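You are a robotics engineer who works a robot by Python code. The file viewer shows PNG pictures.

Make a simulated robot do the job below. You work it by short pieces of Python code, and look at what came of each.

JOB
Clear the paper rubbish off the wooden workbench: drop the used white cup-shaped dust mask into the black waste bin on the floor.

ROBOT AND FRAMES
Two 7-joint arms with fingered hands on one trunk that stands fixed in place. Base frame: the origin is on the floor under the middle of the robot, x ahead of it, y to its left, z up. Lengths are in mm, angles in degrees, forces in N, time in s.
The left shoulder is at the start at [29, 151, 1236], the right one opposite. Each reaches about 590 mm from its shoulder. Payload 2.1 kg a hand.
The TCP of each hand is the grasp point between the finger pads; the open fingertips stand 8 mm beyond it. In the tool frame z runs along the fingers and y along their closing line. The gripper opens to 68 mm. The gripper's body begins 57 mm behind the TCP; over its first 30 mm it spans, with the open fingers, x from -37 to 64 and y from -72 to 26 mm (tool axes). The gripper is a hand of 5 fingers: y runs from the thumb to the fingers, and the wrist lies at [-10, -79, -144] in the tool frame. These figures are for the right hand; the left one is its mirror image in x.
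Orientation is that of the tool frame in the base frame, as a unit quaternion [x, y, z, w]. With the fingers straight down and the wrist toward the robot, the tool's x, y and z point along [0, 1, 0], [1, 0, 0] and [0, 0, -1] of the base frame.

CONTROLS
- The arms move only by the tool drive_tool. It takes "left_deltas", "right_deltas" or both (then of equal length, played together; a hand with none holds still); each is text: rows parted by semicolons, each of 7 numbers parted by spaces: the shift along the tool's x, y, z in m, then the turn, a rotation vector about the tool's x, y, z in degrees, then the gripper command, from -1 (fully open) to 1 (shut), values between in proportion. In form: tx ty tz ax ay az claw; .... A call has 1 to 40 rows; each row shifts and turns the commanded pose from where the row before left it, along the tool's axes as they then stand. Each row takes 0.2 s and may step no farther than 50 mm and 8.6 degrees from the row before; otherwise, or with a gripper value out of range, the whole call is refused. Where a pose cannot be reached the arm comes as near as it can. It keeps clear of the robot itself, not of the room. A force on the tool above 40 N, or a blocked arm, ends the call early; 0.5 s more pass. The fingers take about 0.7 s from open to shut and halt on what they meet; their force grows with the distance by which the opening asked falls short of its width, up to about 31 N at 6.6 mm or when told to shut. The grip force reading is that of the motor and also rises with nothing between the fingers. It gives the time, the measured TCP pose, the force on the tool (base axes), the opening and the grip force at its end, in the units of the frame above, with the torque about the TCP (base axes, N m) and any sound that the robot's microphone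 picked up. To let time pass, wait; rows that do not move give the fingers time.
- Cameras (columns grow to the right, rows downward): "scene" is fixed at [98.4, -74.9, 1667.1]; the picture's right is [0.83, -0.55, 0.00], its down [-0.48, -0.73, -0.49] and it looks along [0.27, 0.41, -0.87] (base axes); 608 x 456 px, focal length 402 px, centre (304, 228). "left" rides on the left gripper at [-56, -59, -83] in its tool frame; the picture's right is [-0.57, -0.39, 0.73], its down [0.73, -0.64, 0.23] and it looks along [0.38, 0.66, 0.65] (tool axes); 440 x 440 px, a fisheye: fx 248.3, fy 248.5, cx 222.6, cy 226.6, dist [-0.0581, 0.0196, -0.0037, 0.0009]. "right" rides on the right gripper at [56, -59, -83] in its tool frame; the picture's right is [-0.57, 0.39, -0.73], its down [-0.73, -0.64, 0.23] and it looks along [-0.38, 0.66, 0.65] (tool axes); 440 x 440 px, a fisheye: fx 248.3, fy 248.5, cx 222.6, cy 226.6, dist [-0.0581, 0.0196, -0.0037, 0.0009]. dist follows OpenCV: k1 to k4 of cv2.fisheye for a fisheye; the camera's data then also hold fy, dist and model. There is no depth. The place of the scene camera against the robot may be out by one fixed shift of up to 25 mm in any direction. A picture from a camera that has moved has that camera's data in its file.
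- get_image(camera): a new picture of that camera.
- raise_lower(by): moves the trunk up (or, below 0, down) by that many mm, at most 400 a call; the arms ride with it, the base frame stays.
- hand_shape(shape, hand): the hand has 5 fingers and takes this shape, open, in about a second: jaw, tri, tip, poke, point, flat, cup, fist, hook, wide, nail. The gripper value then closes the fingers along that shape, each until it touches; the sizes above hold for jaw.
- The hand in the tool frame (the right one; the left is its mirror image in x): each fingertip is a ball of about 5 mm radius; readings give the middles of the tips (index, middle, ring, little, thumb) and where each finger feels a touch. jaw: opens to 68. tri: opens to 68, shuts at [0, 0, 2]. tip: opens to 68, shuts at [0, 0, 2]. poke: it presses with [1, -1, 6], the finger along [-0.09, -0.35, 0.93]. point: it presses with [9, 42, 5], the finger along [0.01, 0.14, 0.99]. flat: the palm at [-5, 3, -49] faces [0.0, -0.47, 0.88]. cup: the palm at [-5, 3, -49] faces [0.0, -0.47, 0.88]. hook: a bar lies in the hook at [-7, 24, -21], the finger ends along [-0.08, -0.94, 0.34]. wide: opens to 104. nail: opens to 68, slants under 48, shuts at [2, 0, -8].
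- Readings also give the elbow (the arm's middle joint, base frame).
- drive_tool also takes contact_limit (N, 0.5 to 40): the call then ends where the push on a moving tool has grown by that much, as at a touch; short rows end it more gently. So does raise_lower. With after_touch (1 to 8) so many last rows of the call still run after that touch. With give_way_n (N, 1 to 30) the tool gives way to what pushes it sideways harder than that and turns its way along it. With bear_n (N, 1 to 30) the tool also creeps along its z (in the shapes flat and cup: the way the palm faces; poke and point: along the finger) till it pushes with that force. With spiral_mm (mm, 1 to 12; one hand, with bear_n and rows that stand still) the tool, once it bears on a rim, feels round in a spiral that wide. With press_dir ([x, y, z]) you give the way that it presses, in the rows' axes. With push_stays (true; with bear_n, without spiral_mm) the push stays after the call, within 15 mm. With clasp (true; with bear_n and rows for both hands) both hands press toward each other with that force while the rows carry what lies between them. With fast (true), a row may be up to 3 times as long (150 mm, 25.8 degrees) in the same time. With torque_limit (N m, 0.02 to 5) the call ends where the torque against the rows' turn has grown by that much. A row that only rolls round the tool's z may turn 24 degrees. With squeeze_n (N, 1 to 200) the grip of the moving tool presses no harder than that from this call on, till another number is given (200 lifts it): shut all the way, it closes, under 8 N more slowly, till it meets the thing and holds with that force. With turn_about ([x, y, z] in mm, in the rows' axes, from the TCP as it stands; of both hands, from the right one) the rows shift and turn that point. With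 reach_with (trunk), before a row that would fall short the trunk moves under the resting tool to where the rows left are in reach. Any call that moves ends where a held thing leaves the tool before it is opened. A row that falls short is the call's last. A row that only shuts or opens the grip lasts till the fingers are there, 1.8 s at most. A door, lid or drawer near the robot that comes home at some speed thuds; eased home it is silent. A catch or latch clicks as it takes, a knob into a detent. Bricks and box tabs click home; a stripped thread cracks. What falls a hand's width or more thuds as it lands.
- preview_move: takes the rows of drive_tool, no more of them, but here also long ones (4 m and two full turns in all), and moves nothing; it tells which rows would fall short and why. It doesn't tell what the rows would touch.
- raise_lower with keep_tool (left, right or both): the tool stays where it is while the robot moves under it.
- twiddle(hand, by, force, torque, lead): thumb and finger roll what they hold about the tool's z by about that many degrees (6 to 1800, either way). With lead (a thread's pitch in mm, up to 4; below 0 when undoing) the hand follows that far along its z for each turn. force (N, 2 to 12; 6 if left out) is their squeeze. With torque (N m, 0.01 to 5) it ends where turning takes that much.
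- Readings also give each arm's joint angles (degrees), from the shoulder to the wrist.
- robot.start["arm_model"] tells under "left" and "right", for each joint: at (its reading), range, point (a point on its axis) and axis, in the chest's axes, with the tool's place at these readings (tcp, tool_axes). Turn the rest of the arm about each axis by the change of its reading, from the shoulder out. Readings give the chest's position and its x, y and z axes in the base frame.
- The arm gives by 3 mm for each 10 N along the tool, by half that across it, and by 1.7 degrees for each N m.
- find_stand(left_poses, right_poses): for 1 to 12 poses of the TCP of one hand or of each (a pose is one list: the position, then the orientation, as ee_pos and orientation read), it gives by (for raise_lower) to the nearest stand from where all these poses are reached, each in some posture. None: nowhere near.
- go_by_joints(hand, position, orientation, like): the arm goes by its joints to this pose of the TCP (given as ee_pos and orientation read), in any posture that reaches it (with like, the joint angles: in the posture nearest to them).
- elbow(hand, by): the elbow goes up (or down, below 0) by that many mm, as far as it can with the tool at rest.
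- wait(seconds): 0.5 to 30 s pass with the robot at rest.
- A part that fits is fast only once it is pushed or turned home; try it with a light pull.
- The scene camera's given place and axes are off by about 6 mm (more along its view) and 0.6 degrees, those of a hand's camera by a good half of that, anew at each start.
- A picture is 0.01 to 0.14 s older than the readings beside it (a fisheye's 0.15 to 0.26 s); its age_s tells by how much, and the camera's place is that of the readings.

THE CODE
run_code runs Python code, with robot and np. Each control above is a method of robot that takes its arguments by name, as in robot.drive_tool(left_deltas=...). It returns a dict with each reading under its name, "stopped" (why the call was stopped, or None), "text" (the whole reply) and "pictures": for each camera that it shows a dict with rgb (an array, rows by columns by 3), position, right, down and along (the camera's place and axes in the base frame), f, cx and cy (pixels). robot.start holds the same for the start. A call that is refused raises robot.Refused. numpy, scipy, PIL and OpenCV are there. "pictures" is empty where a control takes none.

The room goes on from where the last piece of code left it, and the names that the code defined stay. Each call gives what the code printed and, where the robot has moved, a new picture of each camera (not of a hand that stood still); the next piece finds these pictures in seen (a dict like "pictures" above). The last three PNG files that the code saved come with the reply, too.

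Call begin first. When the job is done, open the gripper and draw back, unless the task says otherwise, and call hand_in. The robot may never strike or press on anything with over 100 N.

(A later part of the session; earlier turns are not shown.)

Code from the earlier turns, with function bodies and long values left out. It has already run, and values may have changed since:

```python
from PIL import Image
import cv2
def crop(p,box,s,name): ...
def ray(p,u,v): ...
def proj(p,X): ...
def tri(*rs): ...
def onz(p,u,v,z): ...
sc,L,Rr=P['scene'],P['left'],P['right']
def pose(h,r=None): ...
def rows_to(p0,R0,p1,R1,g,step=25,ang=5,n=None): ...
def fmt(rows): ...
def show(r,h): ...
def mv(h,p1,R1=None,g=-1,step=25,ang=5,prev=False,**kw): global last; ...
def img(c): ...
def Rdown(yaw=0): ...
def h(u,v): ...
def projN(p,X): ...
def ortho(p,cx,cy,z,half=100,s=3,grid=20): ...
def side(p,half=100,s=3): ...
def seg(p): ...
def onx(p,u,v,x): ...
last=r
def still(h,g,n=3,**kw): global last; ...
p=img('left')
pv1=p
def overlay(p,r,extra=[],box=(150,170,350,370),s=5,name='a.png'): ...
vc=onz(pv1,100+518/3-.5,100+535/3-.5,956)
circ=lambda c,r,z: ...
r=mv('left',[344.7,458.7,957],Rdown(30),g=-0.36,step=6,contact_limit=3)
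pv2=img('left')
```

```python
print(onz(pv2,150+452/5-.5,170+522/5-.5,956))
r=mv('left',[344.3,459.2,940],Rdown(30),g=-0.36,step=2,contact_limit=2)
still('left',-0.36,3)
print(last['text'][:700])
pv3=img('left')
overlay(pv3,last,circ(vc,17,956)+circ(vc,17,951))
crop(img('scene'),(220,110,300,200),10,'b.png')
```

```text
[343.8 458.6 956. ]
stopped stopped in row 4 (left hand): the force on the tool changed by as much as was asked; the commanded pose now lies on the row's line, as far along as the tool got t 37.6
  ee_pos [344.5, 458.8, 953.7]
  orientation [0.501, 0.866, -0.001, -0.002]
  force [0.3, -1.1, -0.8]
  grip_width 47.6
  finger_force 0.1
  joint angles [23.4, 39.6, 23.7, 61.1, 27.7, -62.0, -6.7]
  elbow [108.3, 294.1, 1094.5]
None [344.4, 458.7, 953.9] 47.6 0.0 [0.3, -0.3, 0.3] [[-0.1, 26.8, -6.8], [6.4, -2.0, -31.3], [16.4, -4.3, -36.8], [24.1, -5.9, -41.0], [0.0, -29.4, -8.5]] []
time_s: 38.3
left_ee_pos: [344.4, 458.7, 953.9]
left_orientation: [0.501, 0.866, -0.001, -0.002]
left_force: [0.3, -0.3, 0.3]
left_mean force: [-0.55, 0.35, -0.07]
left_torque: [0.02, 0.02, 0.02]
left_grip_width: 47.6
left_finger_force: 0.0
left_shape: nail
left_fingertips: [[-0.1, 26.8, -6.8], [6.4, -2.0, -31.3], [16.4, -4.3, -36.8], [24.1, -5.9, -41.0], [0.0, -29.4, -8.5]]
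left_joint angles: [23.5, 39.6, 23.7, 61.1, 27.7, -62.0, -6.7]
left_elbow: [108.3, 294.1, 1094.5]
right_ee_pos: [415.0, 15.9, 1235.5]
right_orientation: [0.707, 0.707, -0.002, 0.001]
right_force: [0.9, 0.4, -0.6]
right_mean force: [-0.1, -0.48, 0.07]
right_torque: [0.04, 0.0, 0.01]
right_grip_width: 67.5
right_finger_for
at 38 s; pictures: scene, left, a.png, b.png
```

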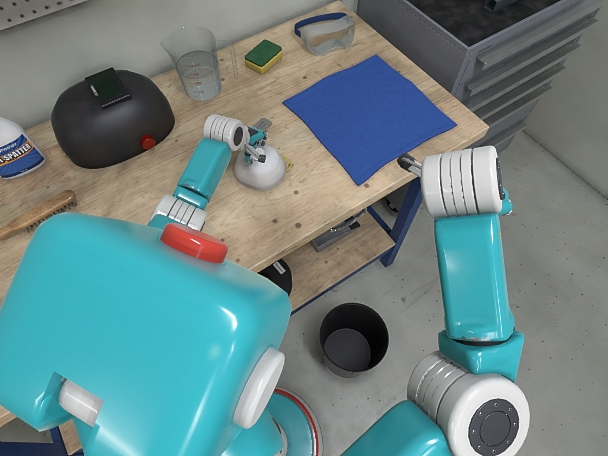

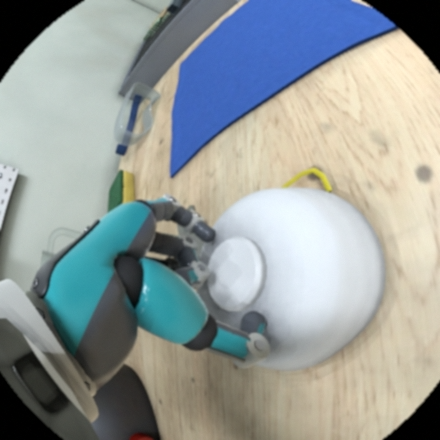

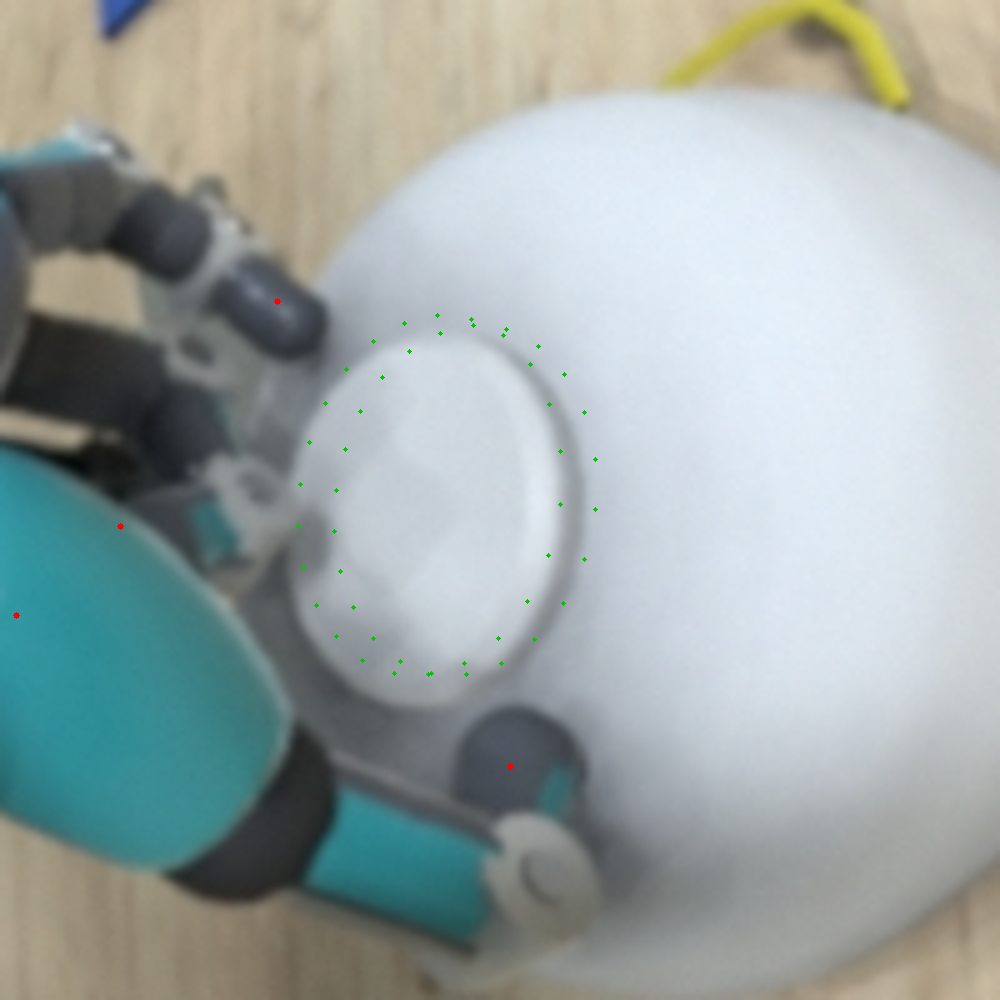

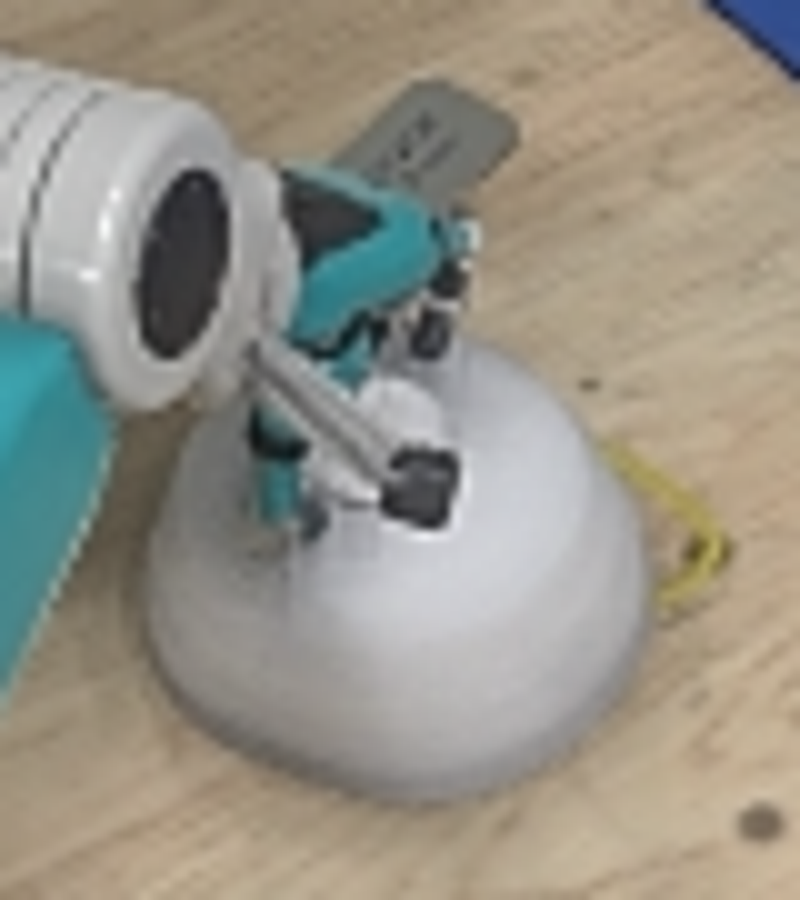

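```python
r=still('left',-0.36,8,bear_n=2)
print(r['text'])
pv4=img('left')
overlay(pv4,last,circ(vc,17,956)+circ(vc,17,951))
p0,R0=pose('left')
print(onx(pv4,150+250/5,170+490/5,5), onx(pv4,150+545/5,170+875/5,-5))
```

```text
None [343.7, 459.5, 954.1] 46.8 0.0 [-0.1, -0.1, 2.1] [[1.6, 27.7, -7.3], [6.4, -2.0, -31.3], [16.4, -4.3, -36.8], [24.1, -5.9, -41.0], [0.0, -27.6, -7.7]] [('left_touch', [None, None, None, None, [2.0, -26.3, -2.1]])]
time_s: 40.1
left_ee_pos: [343.7, 459.5, 954.1]
left_orientation: [0.501, 0.866, -0.001, -0.002]
left_force: [-0.1, -0.1, 2.1]
left_mean force: [-0.39, -0.07, 1.55]
left_torque: [-0.02, 0.03, -0.05]
left_grip_width: 46.8
left_finger_force: 0.0
left_shape: nail
left_fingertips: [[1.6, 27.7, -7.3], [6.4, -2.0, -31.3], [16.4, -4.3, -36.8], [24.1, -5.9, -41.0], [0.0, -27.6, -7.7]]
left_touch: [-, -, -, -, [2.0, -26.3, -2.1]]
left_joint angles: [23.6, 39.7, 23.7, 60.6, 27.7, -61.7, -6.9]
left_elbow: [108.3, 294.1, 1094.5]
right_ee_pos: [414.9, 15.9, 1235.5]
right_orientation: [0.707, 0.707, -0.002, 0.001]
right_force: [0.0, -1.0, -0.8]
right_mean force: [-0.12, 0.02, 0.0]
right_torque: [0.01, 0.03, 0.0]
right_grip_width: 67.5
right_finger_force: 0.0
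right_shape: jaw
right_fingertips: [[4.0, 37.9, 2.2], [-7.6, 38.7, 2.9], [-18.0, 39.0, 0.2], [-28.2, 36.9, -11.7], [0.5, -39.2, 1.0]]
right_joint angles: [96.0, 2.6, -53.6, 72.3, 45.9, -106.7, 51.6]
right_elbow: [246.2, -138.9, 1264.8]
left joints allow a turn about the tool's z of: [30.0, -70.0]
trunk travel left (down, up): [-475.0, 429.0]
chest position: [13.8, 2.3, 1234.9]
chest axes: [[0.9991, -0.0001, -0.0429], [0.0, 1.0, -0.0018], [0.0429, 0.0018, 0.9991]]
[  5.    5.6 -13.8] [ -5.  -39.5 -14.7]
at 40 s; pictures: scene, a.png
```

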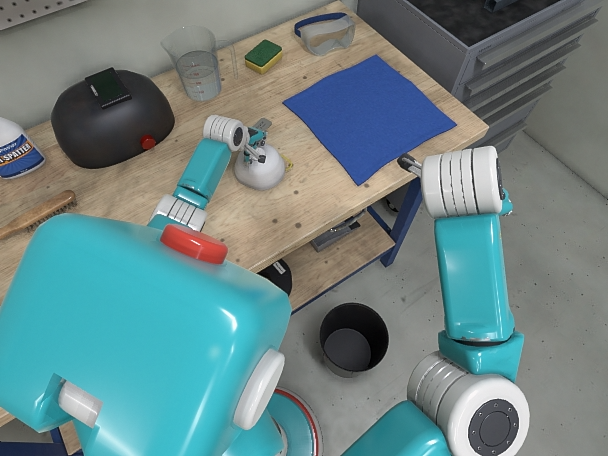

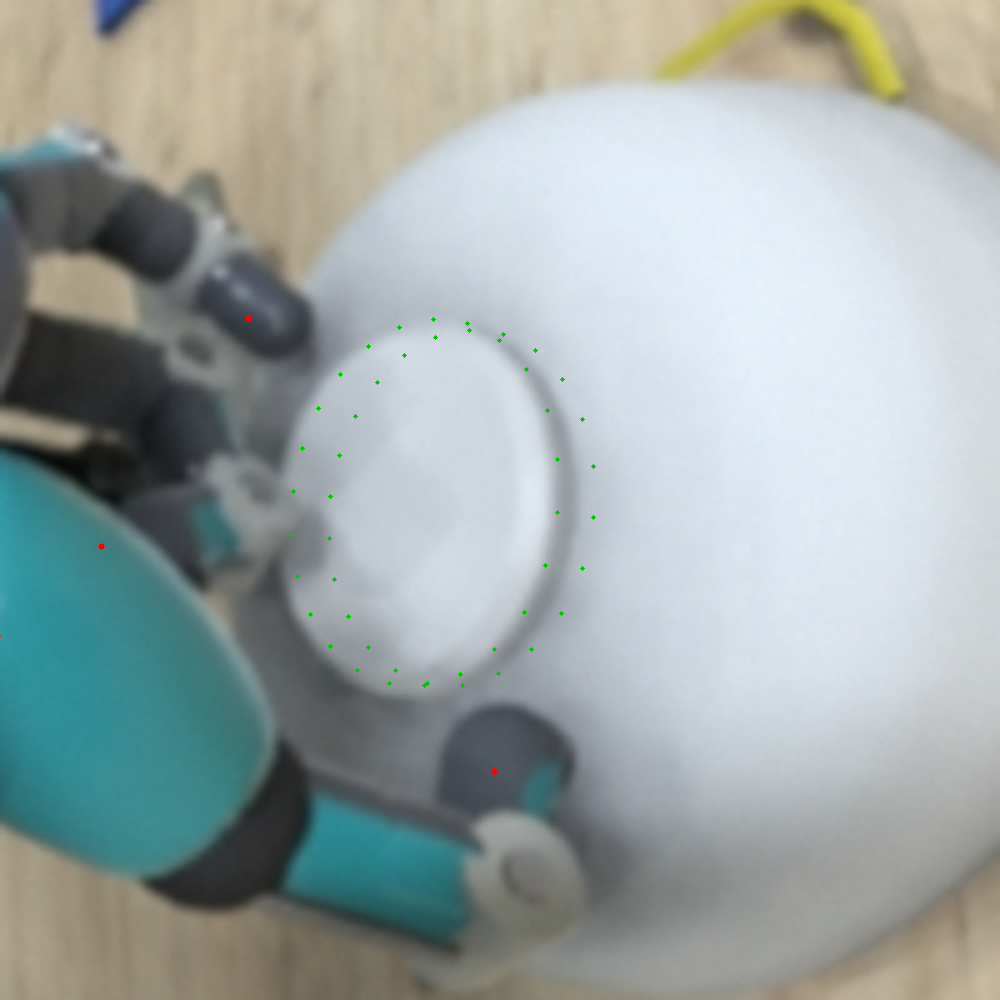

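```python
r=still('left',1,8,bear_n=3,squeeze_n=5)
print(r['text'][:650])
pv5=img('left')
overlay(pv5,last,[])
crop(img('scene'),(220,110,300,200),10,'b.png')
```

```text
None [343.4, 458.6, 954.2] 28.4 4.8 [-0.7, -0.2, 3.8] [[-1.2, 16.4, -8.4], [5.2, -1.2, -36.5], [15.3, -3.8, -40.9], [24.2, -4.8, -45.1], [-0.4, -21.6, -7.9]] [('left_touch', [[-3.0, 14.2, -3.5], None, None, None, [-2.5, -20.3, -5.8]])]
time_s: 42.4
left_ee_pos: [343.4, 458.6, 954.2]
left_orientation: [0.496, 0.869, 0.0, -0.002]
left_force: [-0.7, -0.2, 3.8]
left_mean force: [-0.38, -0.15, 3.27]
left_torque: [0.03, -0.02, -0.02]
left_grip_width: 28.4
left_finger_force: 4.8
left_shape: nail
left_fingertips: [[-1.2, 16.4, -8.4], [5.2, -1.2, -36.5], [15.3, -3.8, -40.9], [24.2, -4.8, -45.1], [-0.4, -21.6, -7.9]]
left_touch: [[-3.0, 14.2, -3.5], -, -, -, [-2.5, -20.3, -5.8]]
left_joint angles: [23.6, 39.5, 23.7, 60.7, 27.3, -61.7, -6.3]
left_elbow: [108.3, 294.1, 1094.5]
right_ee_pos: [413.7, 16.2, 1235.2]
right_orientation: [0.707, 0.707, -0.002, 0.001]
right_force: [0.2, 0.0, -
at 42 s; pictures: scene, left, a.png, b.png
```

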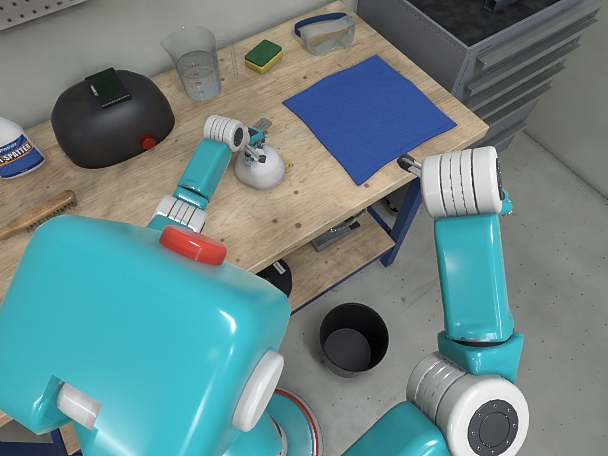

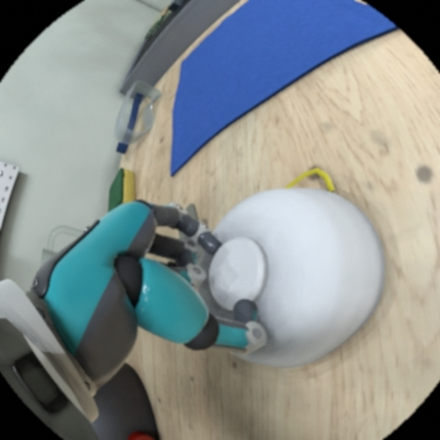

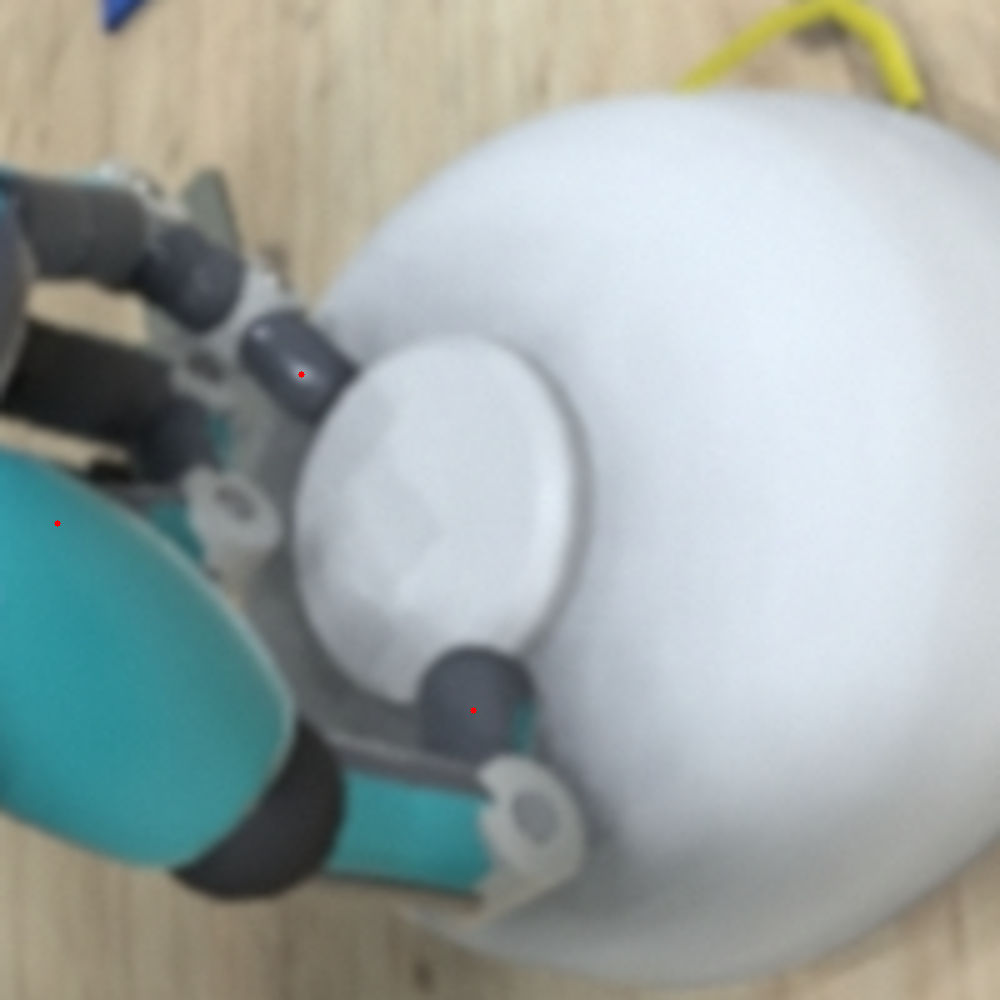

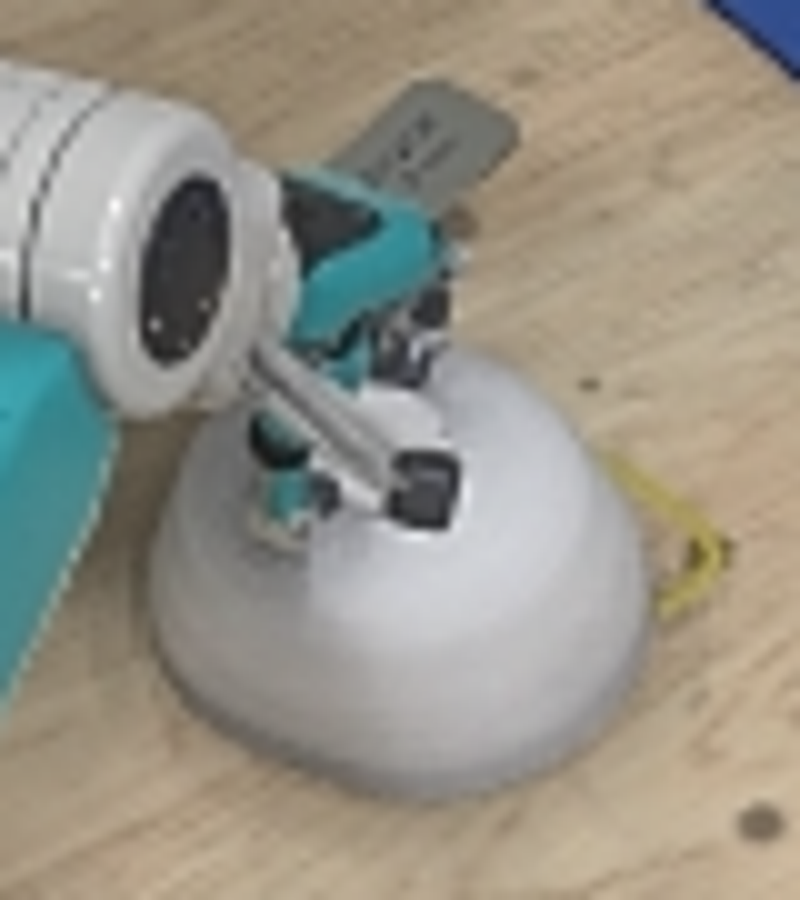

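```python
p0,R0=pose('left')
r=mv('left',p0+[0,0,30],R0,g=1,step=5)
r=still('left',1,5)
pv6=img('left')
overlay(pv6,last,[])
crop(img('scene'),(220,110,300,200),10,'b.png')
```

```text
stopped None t 43.9
  ee_pos [343.7, 458.9, 983.6]
  orientation [0.496, 0.869, -0.001, -0.003]
  force [0.1, 0.6, 0.0]
  grip_width 23.5
  finger_force 4.9
  joint angles [23.5, 41.4, 24.4, 67.3, 27.5, -68.8, -3.8]
  elbow [107.4, 305.6, 1099.2]
None [343.8, 458.8, 983.4] 21.5 5.4 [0.2, -0.2, -0.6] [[-0.9, 13.9, -7.3], [5.2, -1.2, -36.5], [16.1, -3.4, -42.2], [24.1, -4.2, -46.6], [-0.3, -19.2, -8.3]] [('left_touch', [[-1.5, 12.2, -3.6], None, None, None, [-2.1, -18.4, -5.1]])]
at 45 s; pictures: scene, left, a.png, b.png
```

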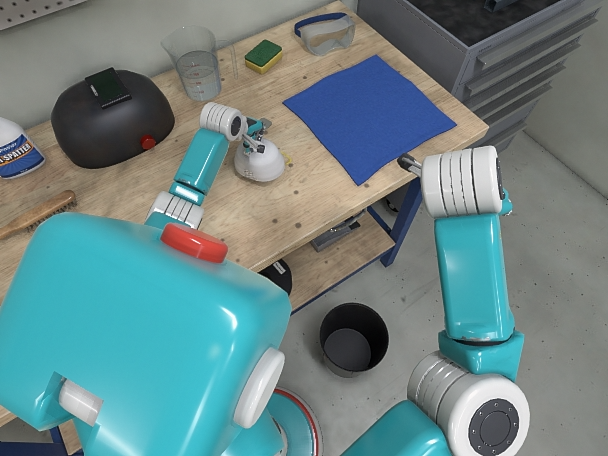

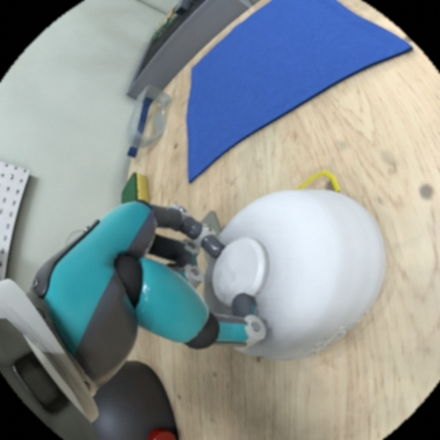

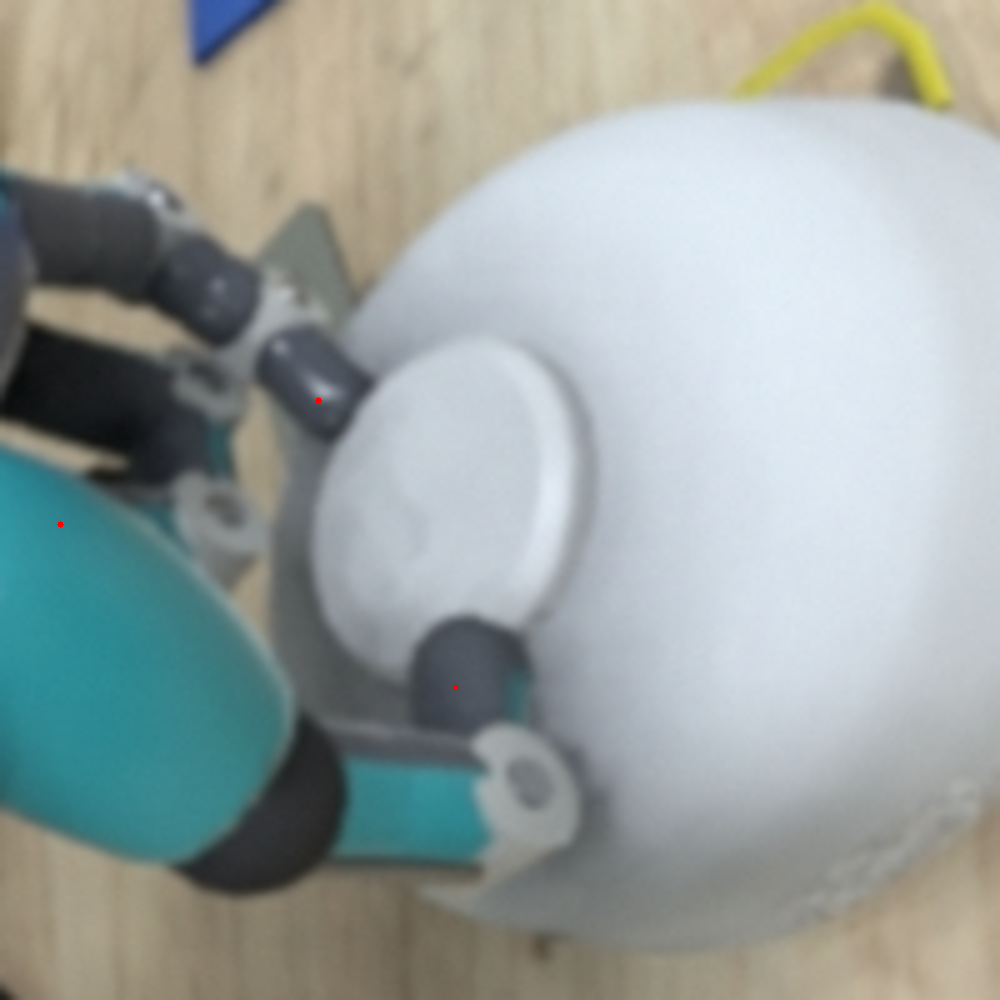

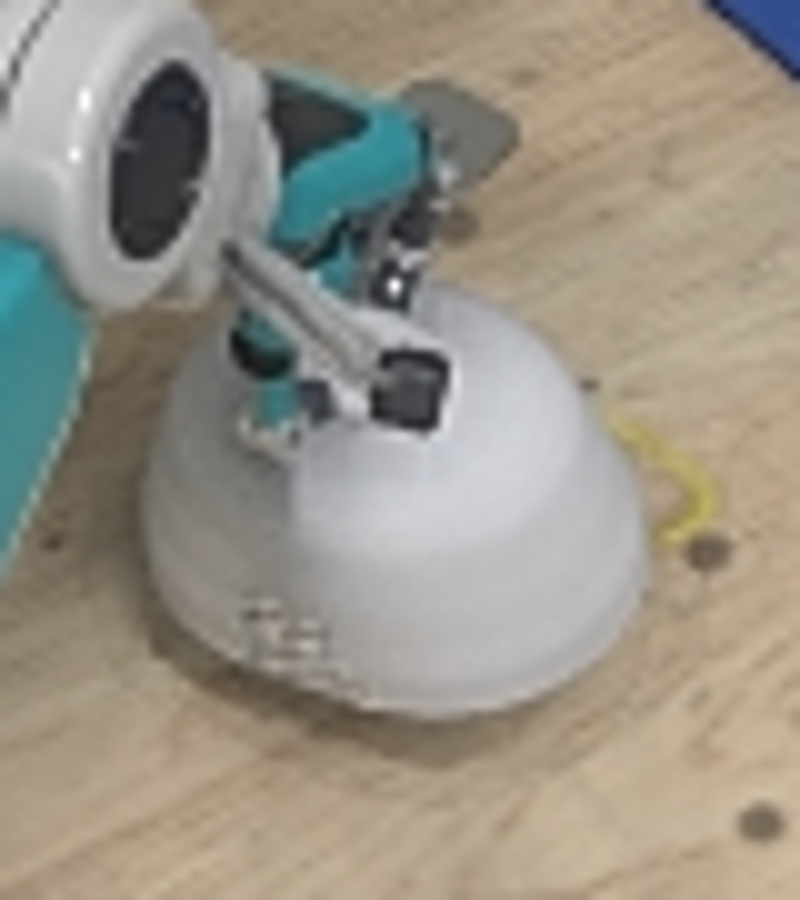

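```python
for i in range(4):
    r=robot.wait(seconds=2);last=r
    print(r['time_s'],r['left_grip_width'],r['left_finger_force'],r.get('left_touch'),r.get('left_mean force'))
pv7=img('left')
overlay(pv7,last,[])
crop(img('scene'),(220,110,300,200),10,'b.png')
```

```text
47.0 20.3 5.1 [[-2.6, 11.5, -5.0], None, None, None, [-0.8, -15.1, -7.6]] [-0.08, -0.03, -0.22]
49.0 19.7 5.3 [[-1.6, 9.9, -6.0], None, None, None, [-0.4, -15.0, -7.2]] [0.04, -0.09, -0.06]
51.0 17.0 5.1 [[-1.0, 9.5, -4.7], None, None, None, [-0.9, -15.4, -7.3]] [0.15, 0.01, 0.1]
53.0 16.3 4.8 [[-0.2, 9.4, -4.5], None, None, None, [-0.3, -14.2, -7.0]] [-0.03, -0.03, -0.27]
at 53 s; pictures: scene, left, a.png, b.png
```

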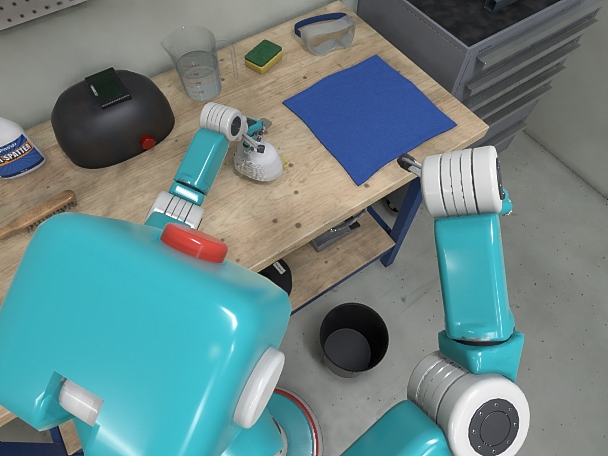

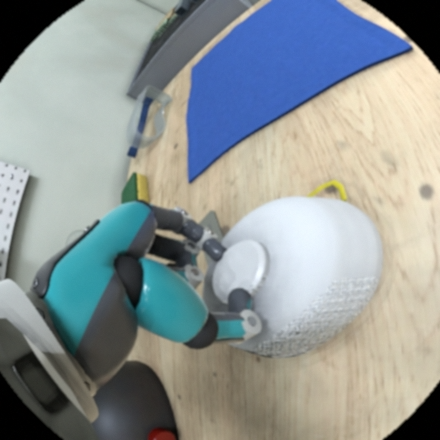

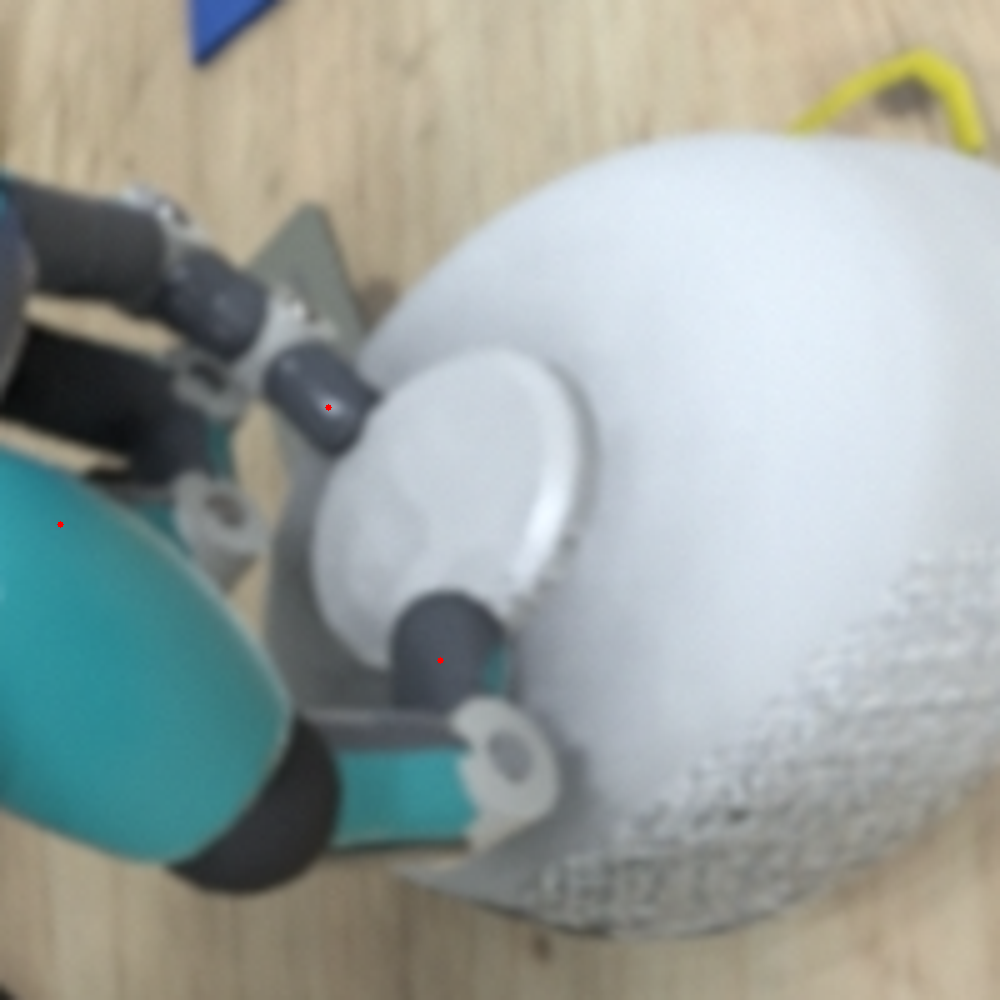

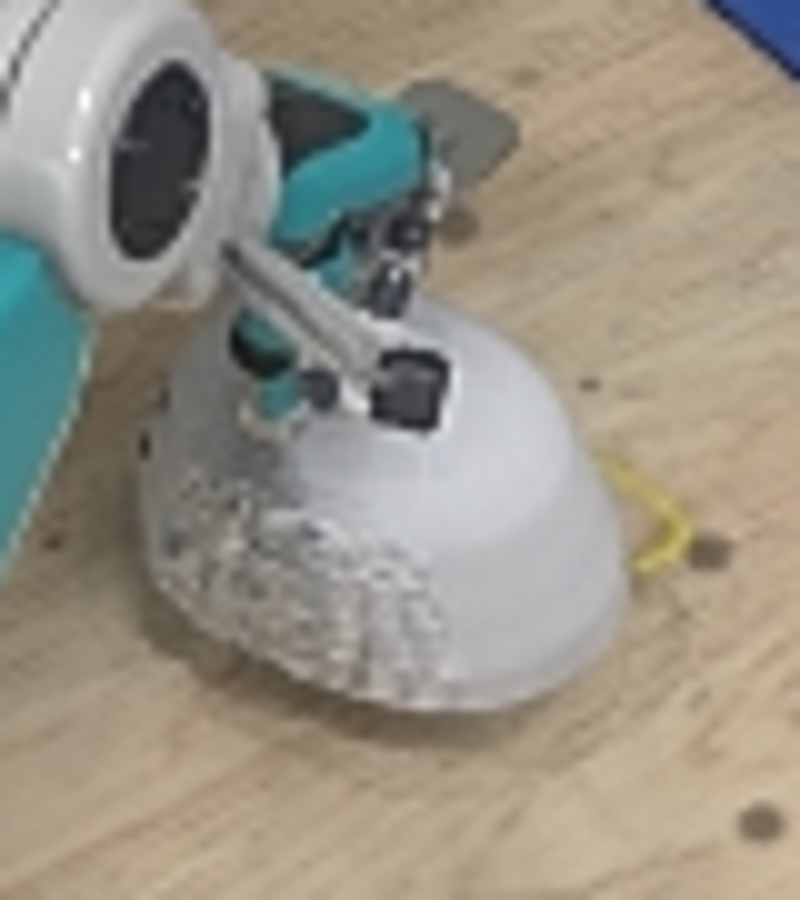

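```python
r=still('left',1,4,squeeze_n=3)
for i in range(4):
    r=robot.wait(seconds=2);last=r
    print(r['time_s'],r['left_grip_width'],r['left_finger_force'],r.get('left_touch'),r.get('left_mean force'))
pv7=img('left')
overlay(pv7,last,[])
```

```text
None [343.8, 458.8, 983.3] 16.6 3.0 [-0.7, 0.2, 0.3] [[-2.3, 11.5, -6.8], [5.9, -2.3, -35.8], [15.9, -3.8, -40.5], [23.8, -5.3, -43.5], [0.0, -16.2, -8.0]] [('left_touch', [[-1.6, 8.3, -5.0], None, None, None, [-0.9, -14.7, -6.9]])]
56.0 16.7 4.1 [[-1.1, 9.9, -6.4], None, None, None, [-0.1, -14.9, -7.4]] [-0.04, 0.05, -0.2]
58.0 17.0 2.7 [[-2.3, 10.1, -6.6], None, None, None, [-1.0, -14.3, -6.5]] [-0.06, -0.04, -0.19]
60.0 17.0 3.1 [[-1.9, 10.0, -6.1], None, None, None, [-1.3, -14.7, -7.3]] [0.15, -0.09, -0.1]
62.0 16.9 3.4 [[-2.3, 10.3, -5.9], None, None, None, [-1.5, -15.1, -7.2]] [-0.25, -0.15, -0.25]
at 62 s; pictures: scene, a.png
```

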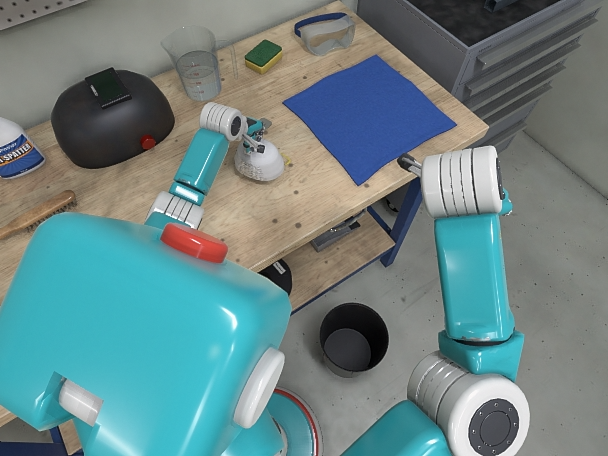

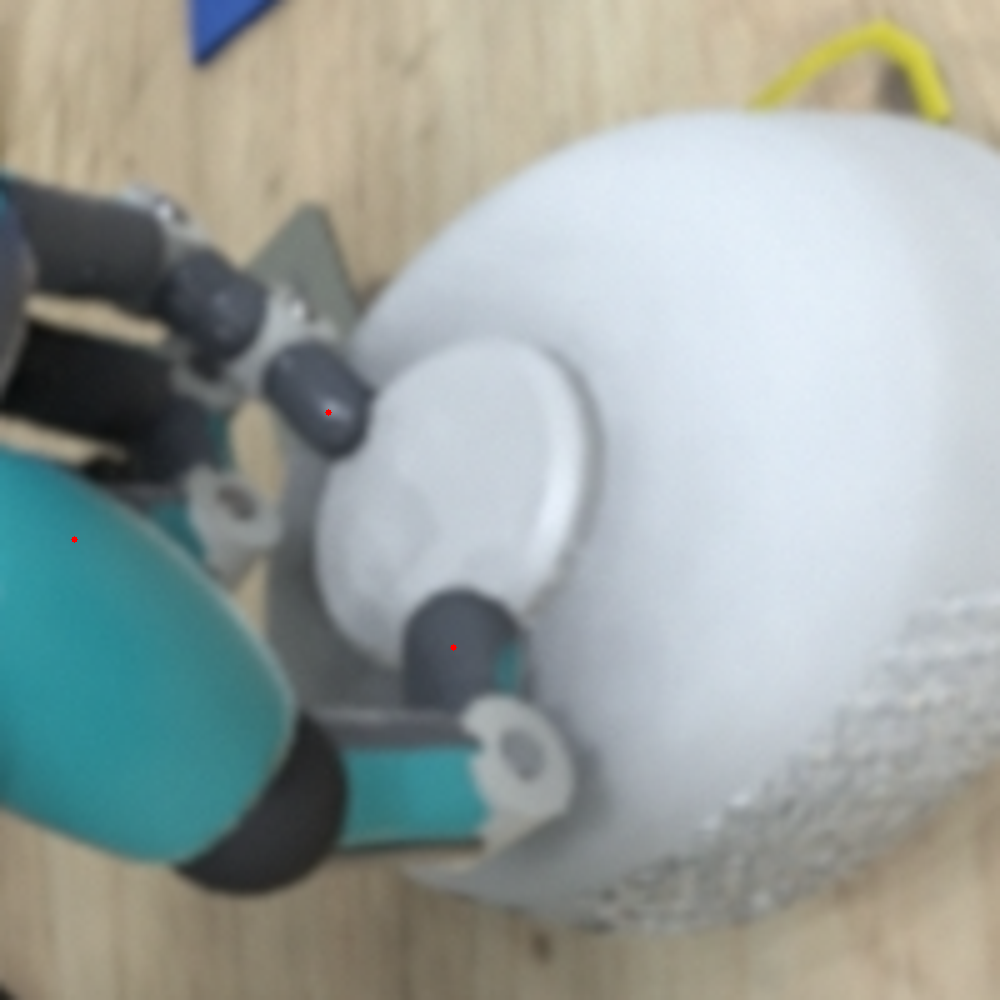

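```python
from scipy.optimize import least_squares
def rimpts(p,c,rad):
    g=cv2.GaussianBlur(p['rgb'].astype('f4').mean(2),(0,0),.5)
    pts=[]
    for a in np.radians(np.arange(0,360,10)):
        rr=np.arange(rad*1.5,rad*.5,-.1);u=c[0]+rr*np.cos(a);v=c[1]+rr*np.sin(a)
        val=cv2.remap(g,u.astype('f4')[None],v.astype('f4')[None],cv2.INTER_LINEAR)[0]
        i=np.argmax(val<60)
        if val[i]<60 and i>0: pts.append((np.degrees(a),u[i],v[i]))
    return np.array(pts)
pr=rimpts(Rr,(31.5,267),27); pl=rimpts(L,(413,218),26); pl=pl[(pl[:,0]>185)|(pl[:,0]<30)]
ps=rimpts(sc,(354,337),34); ps=ps[(ps[:,0]>175)|(ps[:,0]<60)]
sc2=dict(sc);sc2['position']=sc['position']+np.array([5,-17,0])
for z in [250,280,310,340]:
    for n,p,pts in [('R',Rr,pr),('L',L,pl),('S',sc2,ps)]:
        X=np.array([onz(p,u,v,z)[:2] for a,u,v in pts])
        f=least_squares(lambda q:np.linalg.norm(X-q[:2],axis=1)-q[2],[430,110,120],loss='soft_l1')
        print(z,n,f.x,np.abs(f.fun).mean().round(1),end=' | ')
    print()
r=robot.wait(seconds=8);last=r
print(r['time_s'],r['left_grip_width'],r['left_finger_force'],r.get('left_touch'))
pv8=img('left')
overlay(pv8,last,[])
```

```text
250 R [443.6 109.2 119.1] 0.7 | 250 L [446.  101.4 115.2] 0.2 | 250 S [447.6 112.1 120.9] 0.4 | 
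280 R [441.1 108.1 115.7] 0.7 | 280 L [439.3 106.5 111.9] 0.2 | 280 S [440.3 107.8 118.4] 0.4 | 
310 R [438.7 107.1 112.4] 0.7 | 310 L [432.6 111.6 108.5] 0.2 | 310 S [433.  103.4 115.8] 0.4 | 
340 R [436.2 106.  109. ] 0.6 | 340 L [425.9 116.6 105.2] 0.2 | 340 S [425.8  99.1 113.2] 0.4 | 
70.0 0.0 3.2 None
at 70 s; pictures: scene, left, a.png
```

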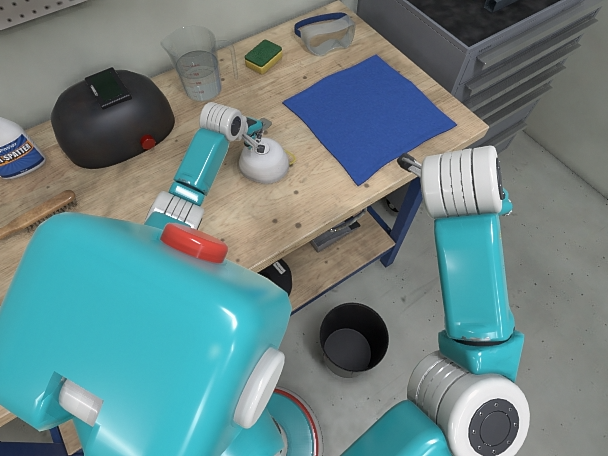

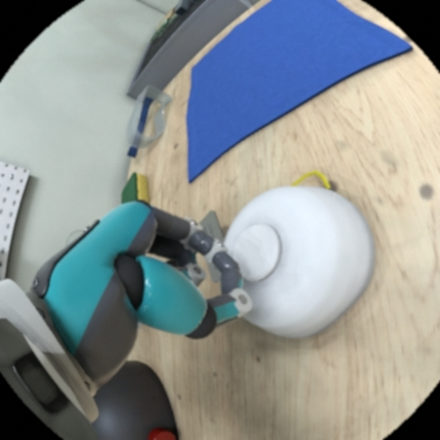

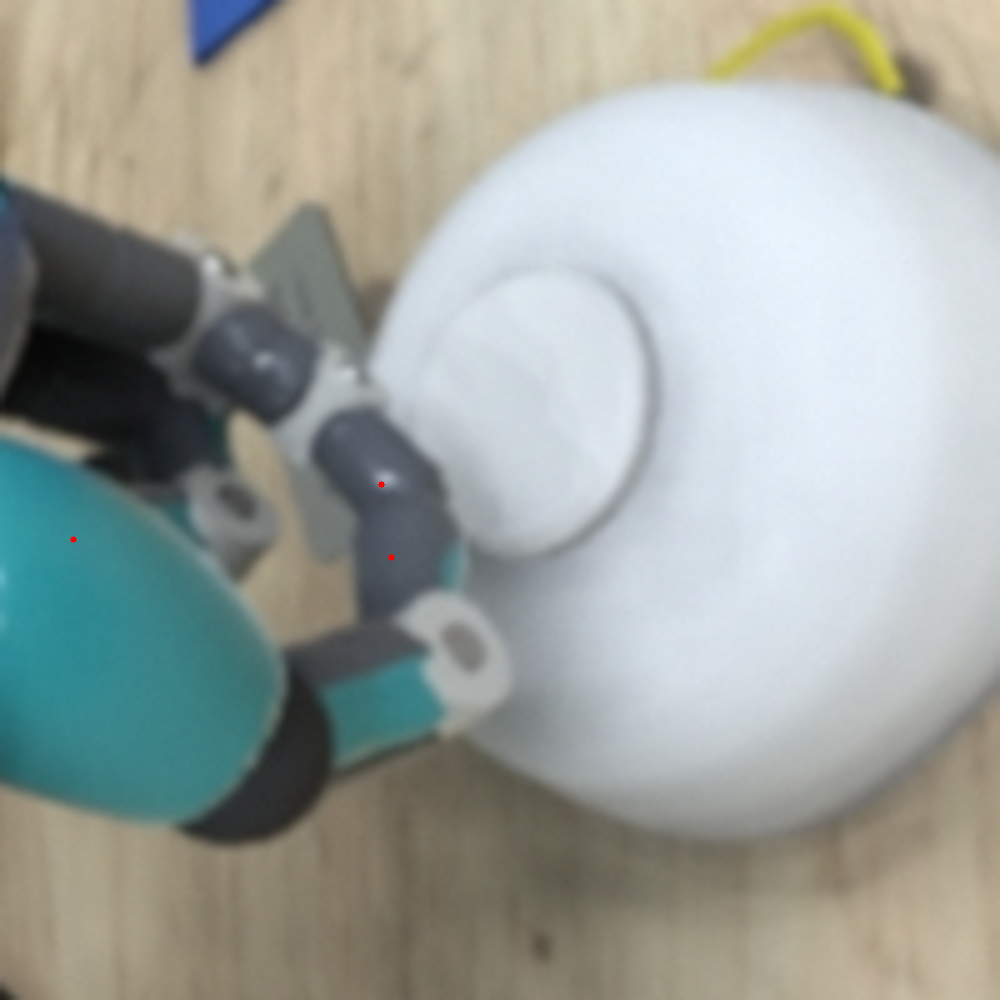

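```python
r=mv('left',[344,458,1005],Rdown(30),g=1,step=10)
r=robot.hand_shape(shape='wide',hand='left');last=r
r=still('left',-1,3)
pw=img('left');crop(pw,(140,140,440,440),3,'a.png')
Image.fromarray(np.hstack([ortho(pw,350,460,897),ortho(pw,350,460,956)])).save('b.png')
```

```text
stopped stopped in row 2 (left hand): the held thing left the tool; the commanded pose is now the measured one t 70.7
  ee_pos [343.6, 459.4, 983.1]
  orientation [0.496, 0.869, -0.001, -0.003]
  force [0.8, 0.1, 0.0]
  grip_width 0.0
  finger_force 3.4
  joint angles [23.6, 41.5, 24.4, 67.1, 27.6, -68.6, -4.0]
  elbow [105.1, 300.2, 1096.6]
None [343.6, 459.3, 983.2] 104.1 0.1 [0.0, -0.4, 0.2] [[-4.1, 55.3, -10.4], [8.0, 55.4, -8.8], [18.7, 57.0, -11.8], [30.0, 51.7, -25.7], [0.1, -56.1, -9.3]] []
at 73 s; pictures: scene, left, a.png, b.png
```

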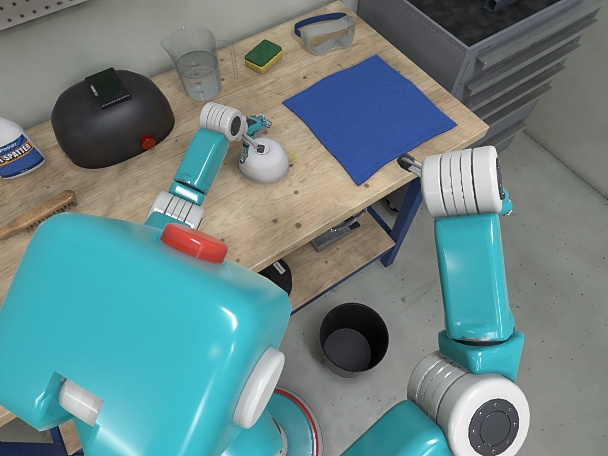

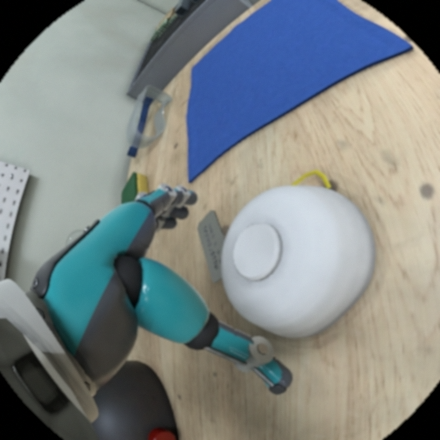

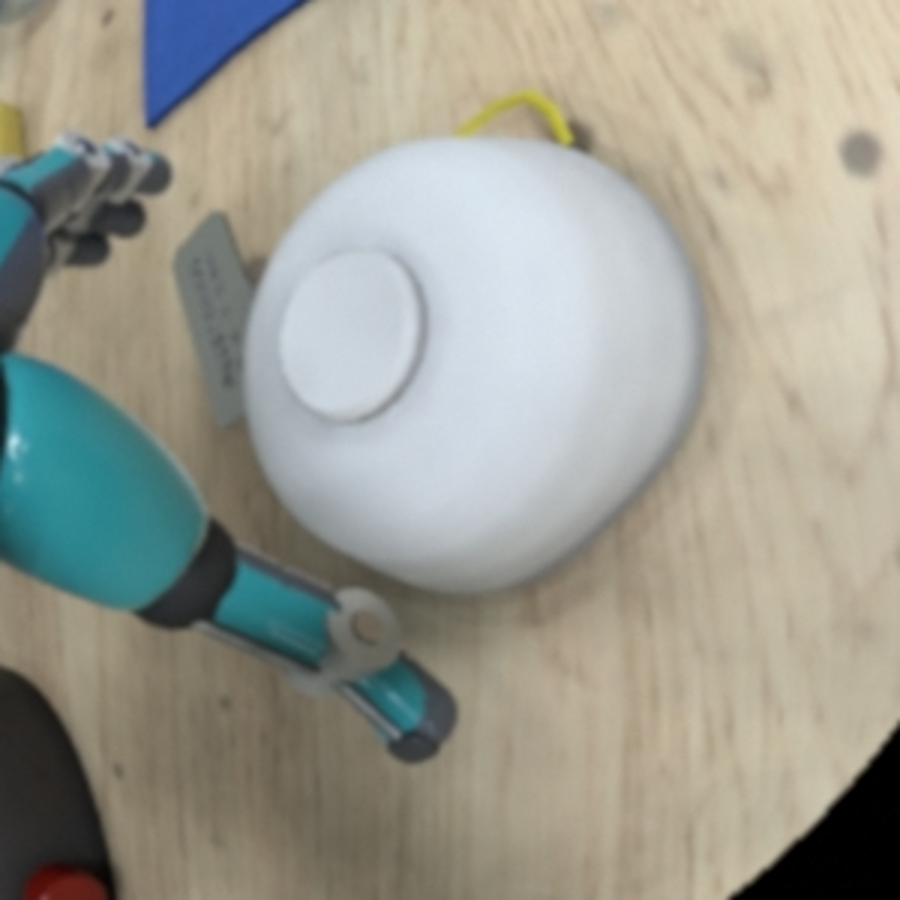

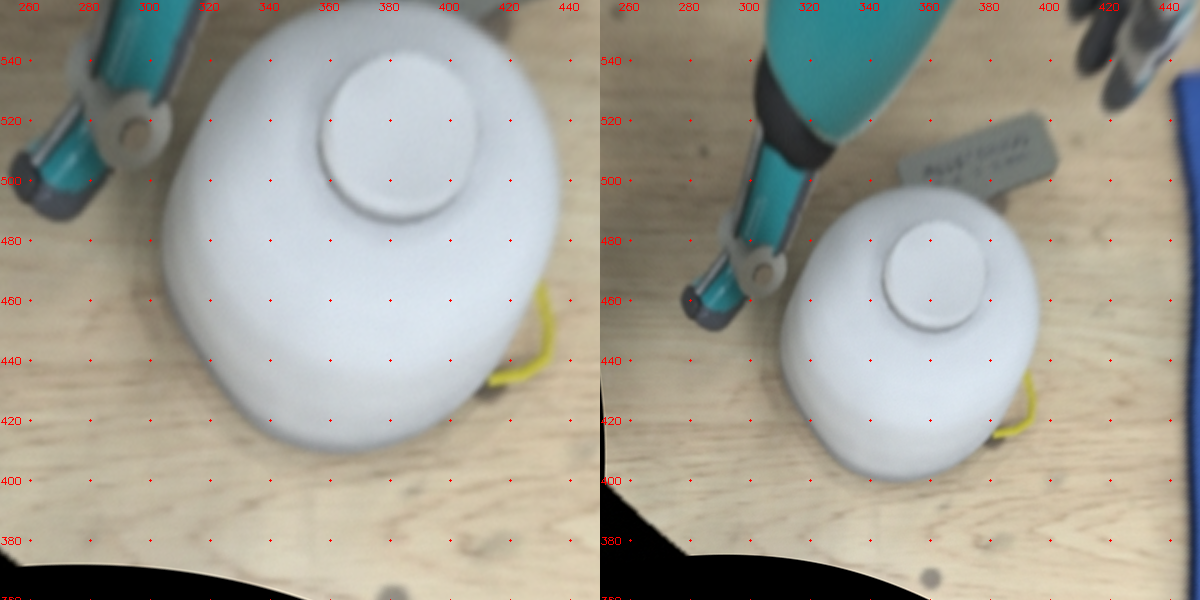

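```python
mv('right',[330,-230,1200],Rdown(40),prev=True)
r=mv('right',[330,-230,1200],Rdown(40))
r=mv('left',[350,440,1010],Rdown(30),g=-1,step=15)
for yaw in [30,0,-20]:
  for z in [1000,900]:
    print(yaw,z);mv('left',[438,107,z],Rdown(yaw),prev=True)
for z in [700,600,500,420]:
    print(z,robot.find_stand(left_poses=[[438,107,z]+list(Rdown(0).as_quat())])['text'])
```

```text
every row is in reach
right fingertips at the last pose, as now bent (base frame): [[356.0, -204.0, 1197.0], [364.0, -212.0, 1196.0], [371.0, -221.0, 1199.0], [376.0, -230.0, 1211.0], [300.0, -257.0, 1198.0]]
stopped None t 75.7
  ee_pos [330.8, -230.9, 1198.6]
  orientation [0.423, 0.906, 0.0, -0.001]
  force [-0.6, 0.5, -0.4]
  grip_width 67.7
  finger_force 0.0
  joint angles [69.2, 68.5, -31.1, 103.6, 95.6, -91.2, -7.2]
  elbow [122.2, -350.9, 1218.9]
stopped None t 77.3
  ee_pos [351.2, 441.6, 1008.5]
  orientation [0.5, 0.866, -0.001, 0.001]
  force [-0.4, -0.2, 0.0]
  grip_width 104.1
  finger_force 0.1
  joint angles [24.8, 41.2, 23.4, 74.0, 26.5, -75.2, -0.3]
  elbow [108.8, 303.5, 1098.5]
30 1000
every row is in reach
left fingertips at the last pose, as now bent (base frame): [[487.0, 131.0, 1010.0], [481.0, 141.0, 1009.0], [477.0, 150.0, 1012.0], [466.0, 158.0, 1025.0], [388.0, 78.0, 1009.0]]
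30 900
every row is in reach
left fingertips at the last pose, as now bent (base frame): [[488.0, 131.0, 910.0], [482.0, 142.0, 909.0], [478.0, 151.0, 912.0], [467.0, 158.0, 925.0], [389.0, 79.0, 909.0]]
0 1000
every row is in reach
left fingertips at the last pose, as now bent (base frame): [[493.0, 102.0, 1010.0], [493.0, 114.0, 1009.0], [494.0, 124.0, 1012.0], [488.0, 136.0, 1025.0], [381.0, 106.0, 1009.0]]
0 900
every row is in reach
left fingertips at the last pose, as now bent (base frame): [[493.0, 103.0, 910.0], [493.0, 115.0, 909.0], [494.0, 125.0, 912.0], [488.0, 137.0, 925.0], [381.0, 107.0, 910.0]]
-20 1000
every row is in reach
left fingertips at the last pose, as now bent (base frame): [[489.0, 83.0, 1010.0], [493.0, 94.0, 1009.0], [497.0, 103.0, 1012.0], [495.0, 117.0, 1025.0], [385.0, 125.0, 1010.0]]
-20 900
every row is in reach
left fingertips at the last pose, as now bent (base frame): [[489.0, 84.0, 910.0], [493.0, 95.0, 909.0], [497.0, 104.0, 912.0], [496.0, 117.0, 925.0], [385.0, 126.0, 910.0]]
700 by: -300.0
600 by: -400.0
500 by: -400.0
420 by: -400.0
at 77 s; pictures: scene, right, left
```

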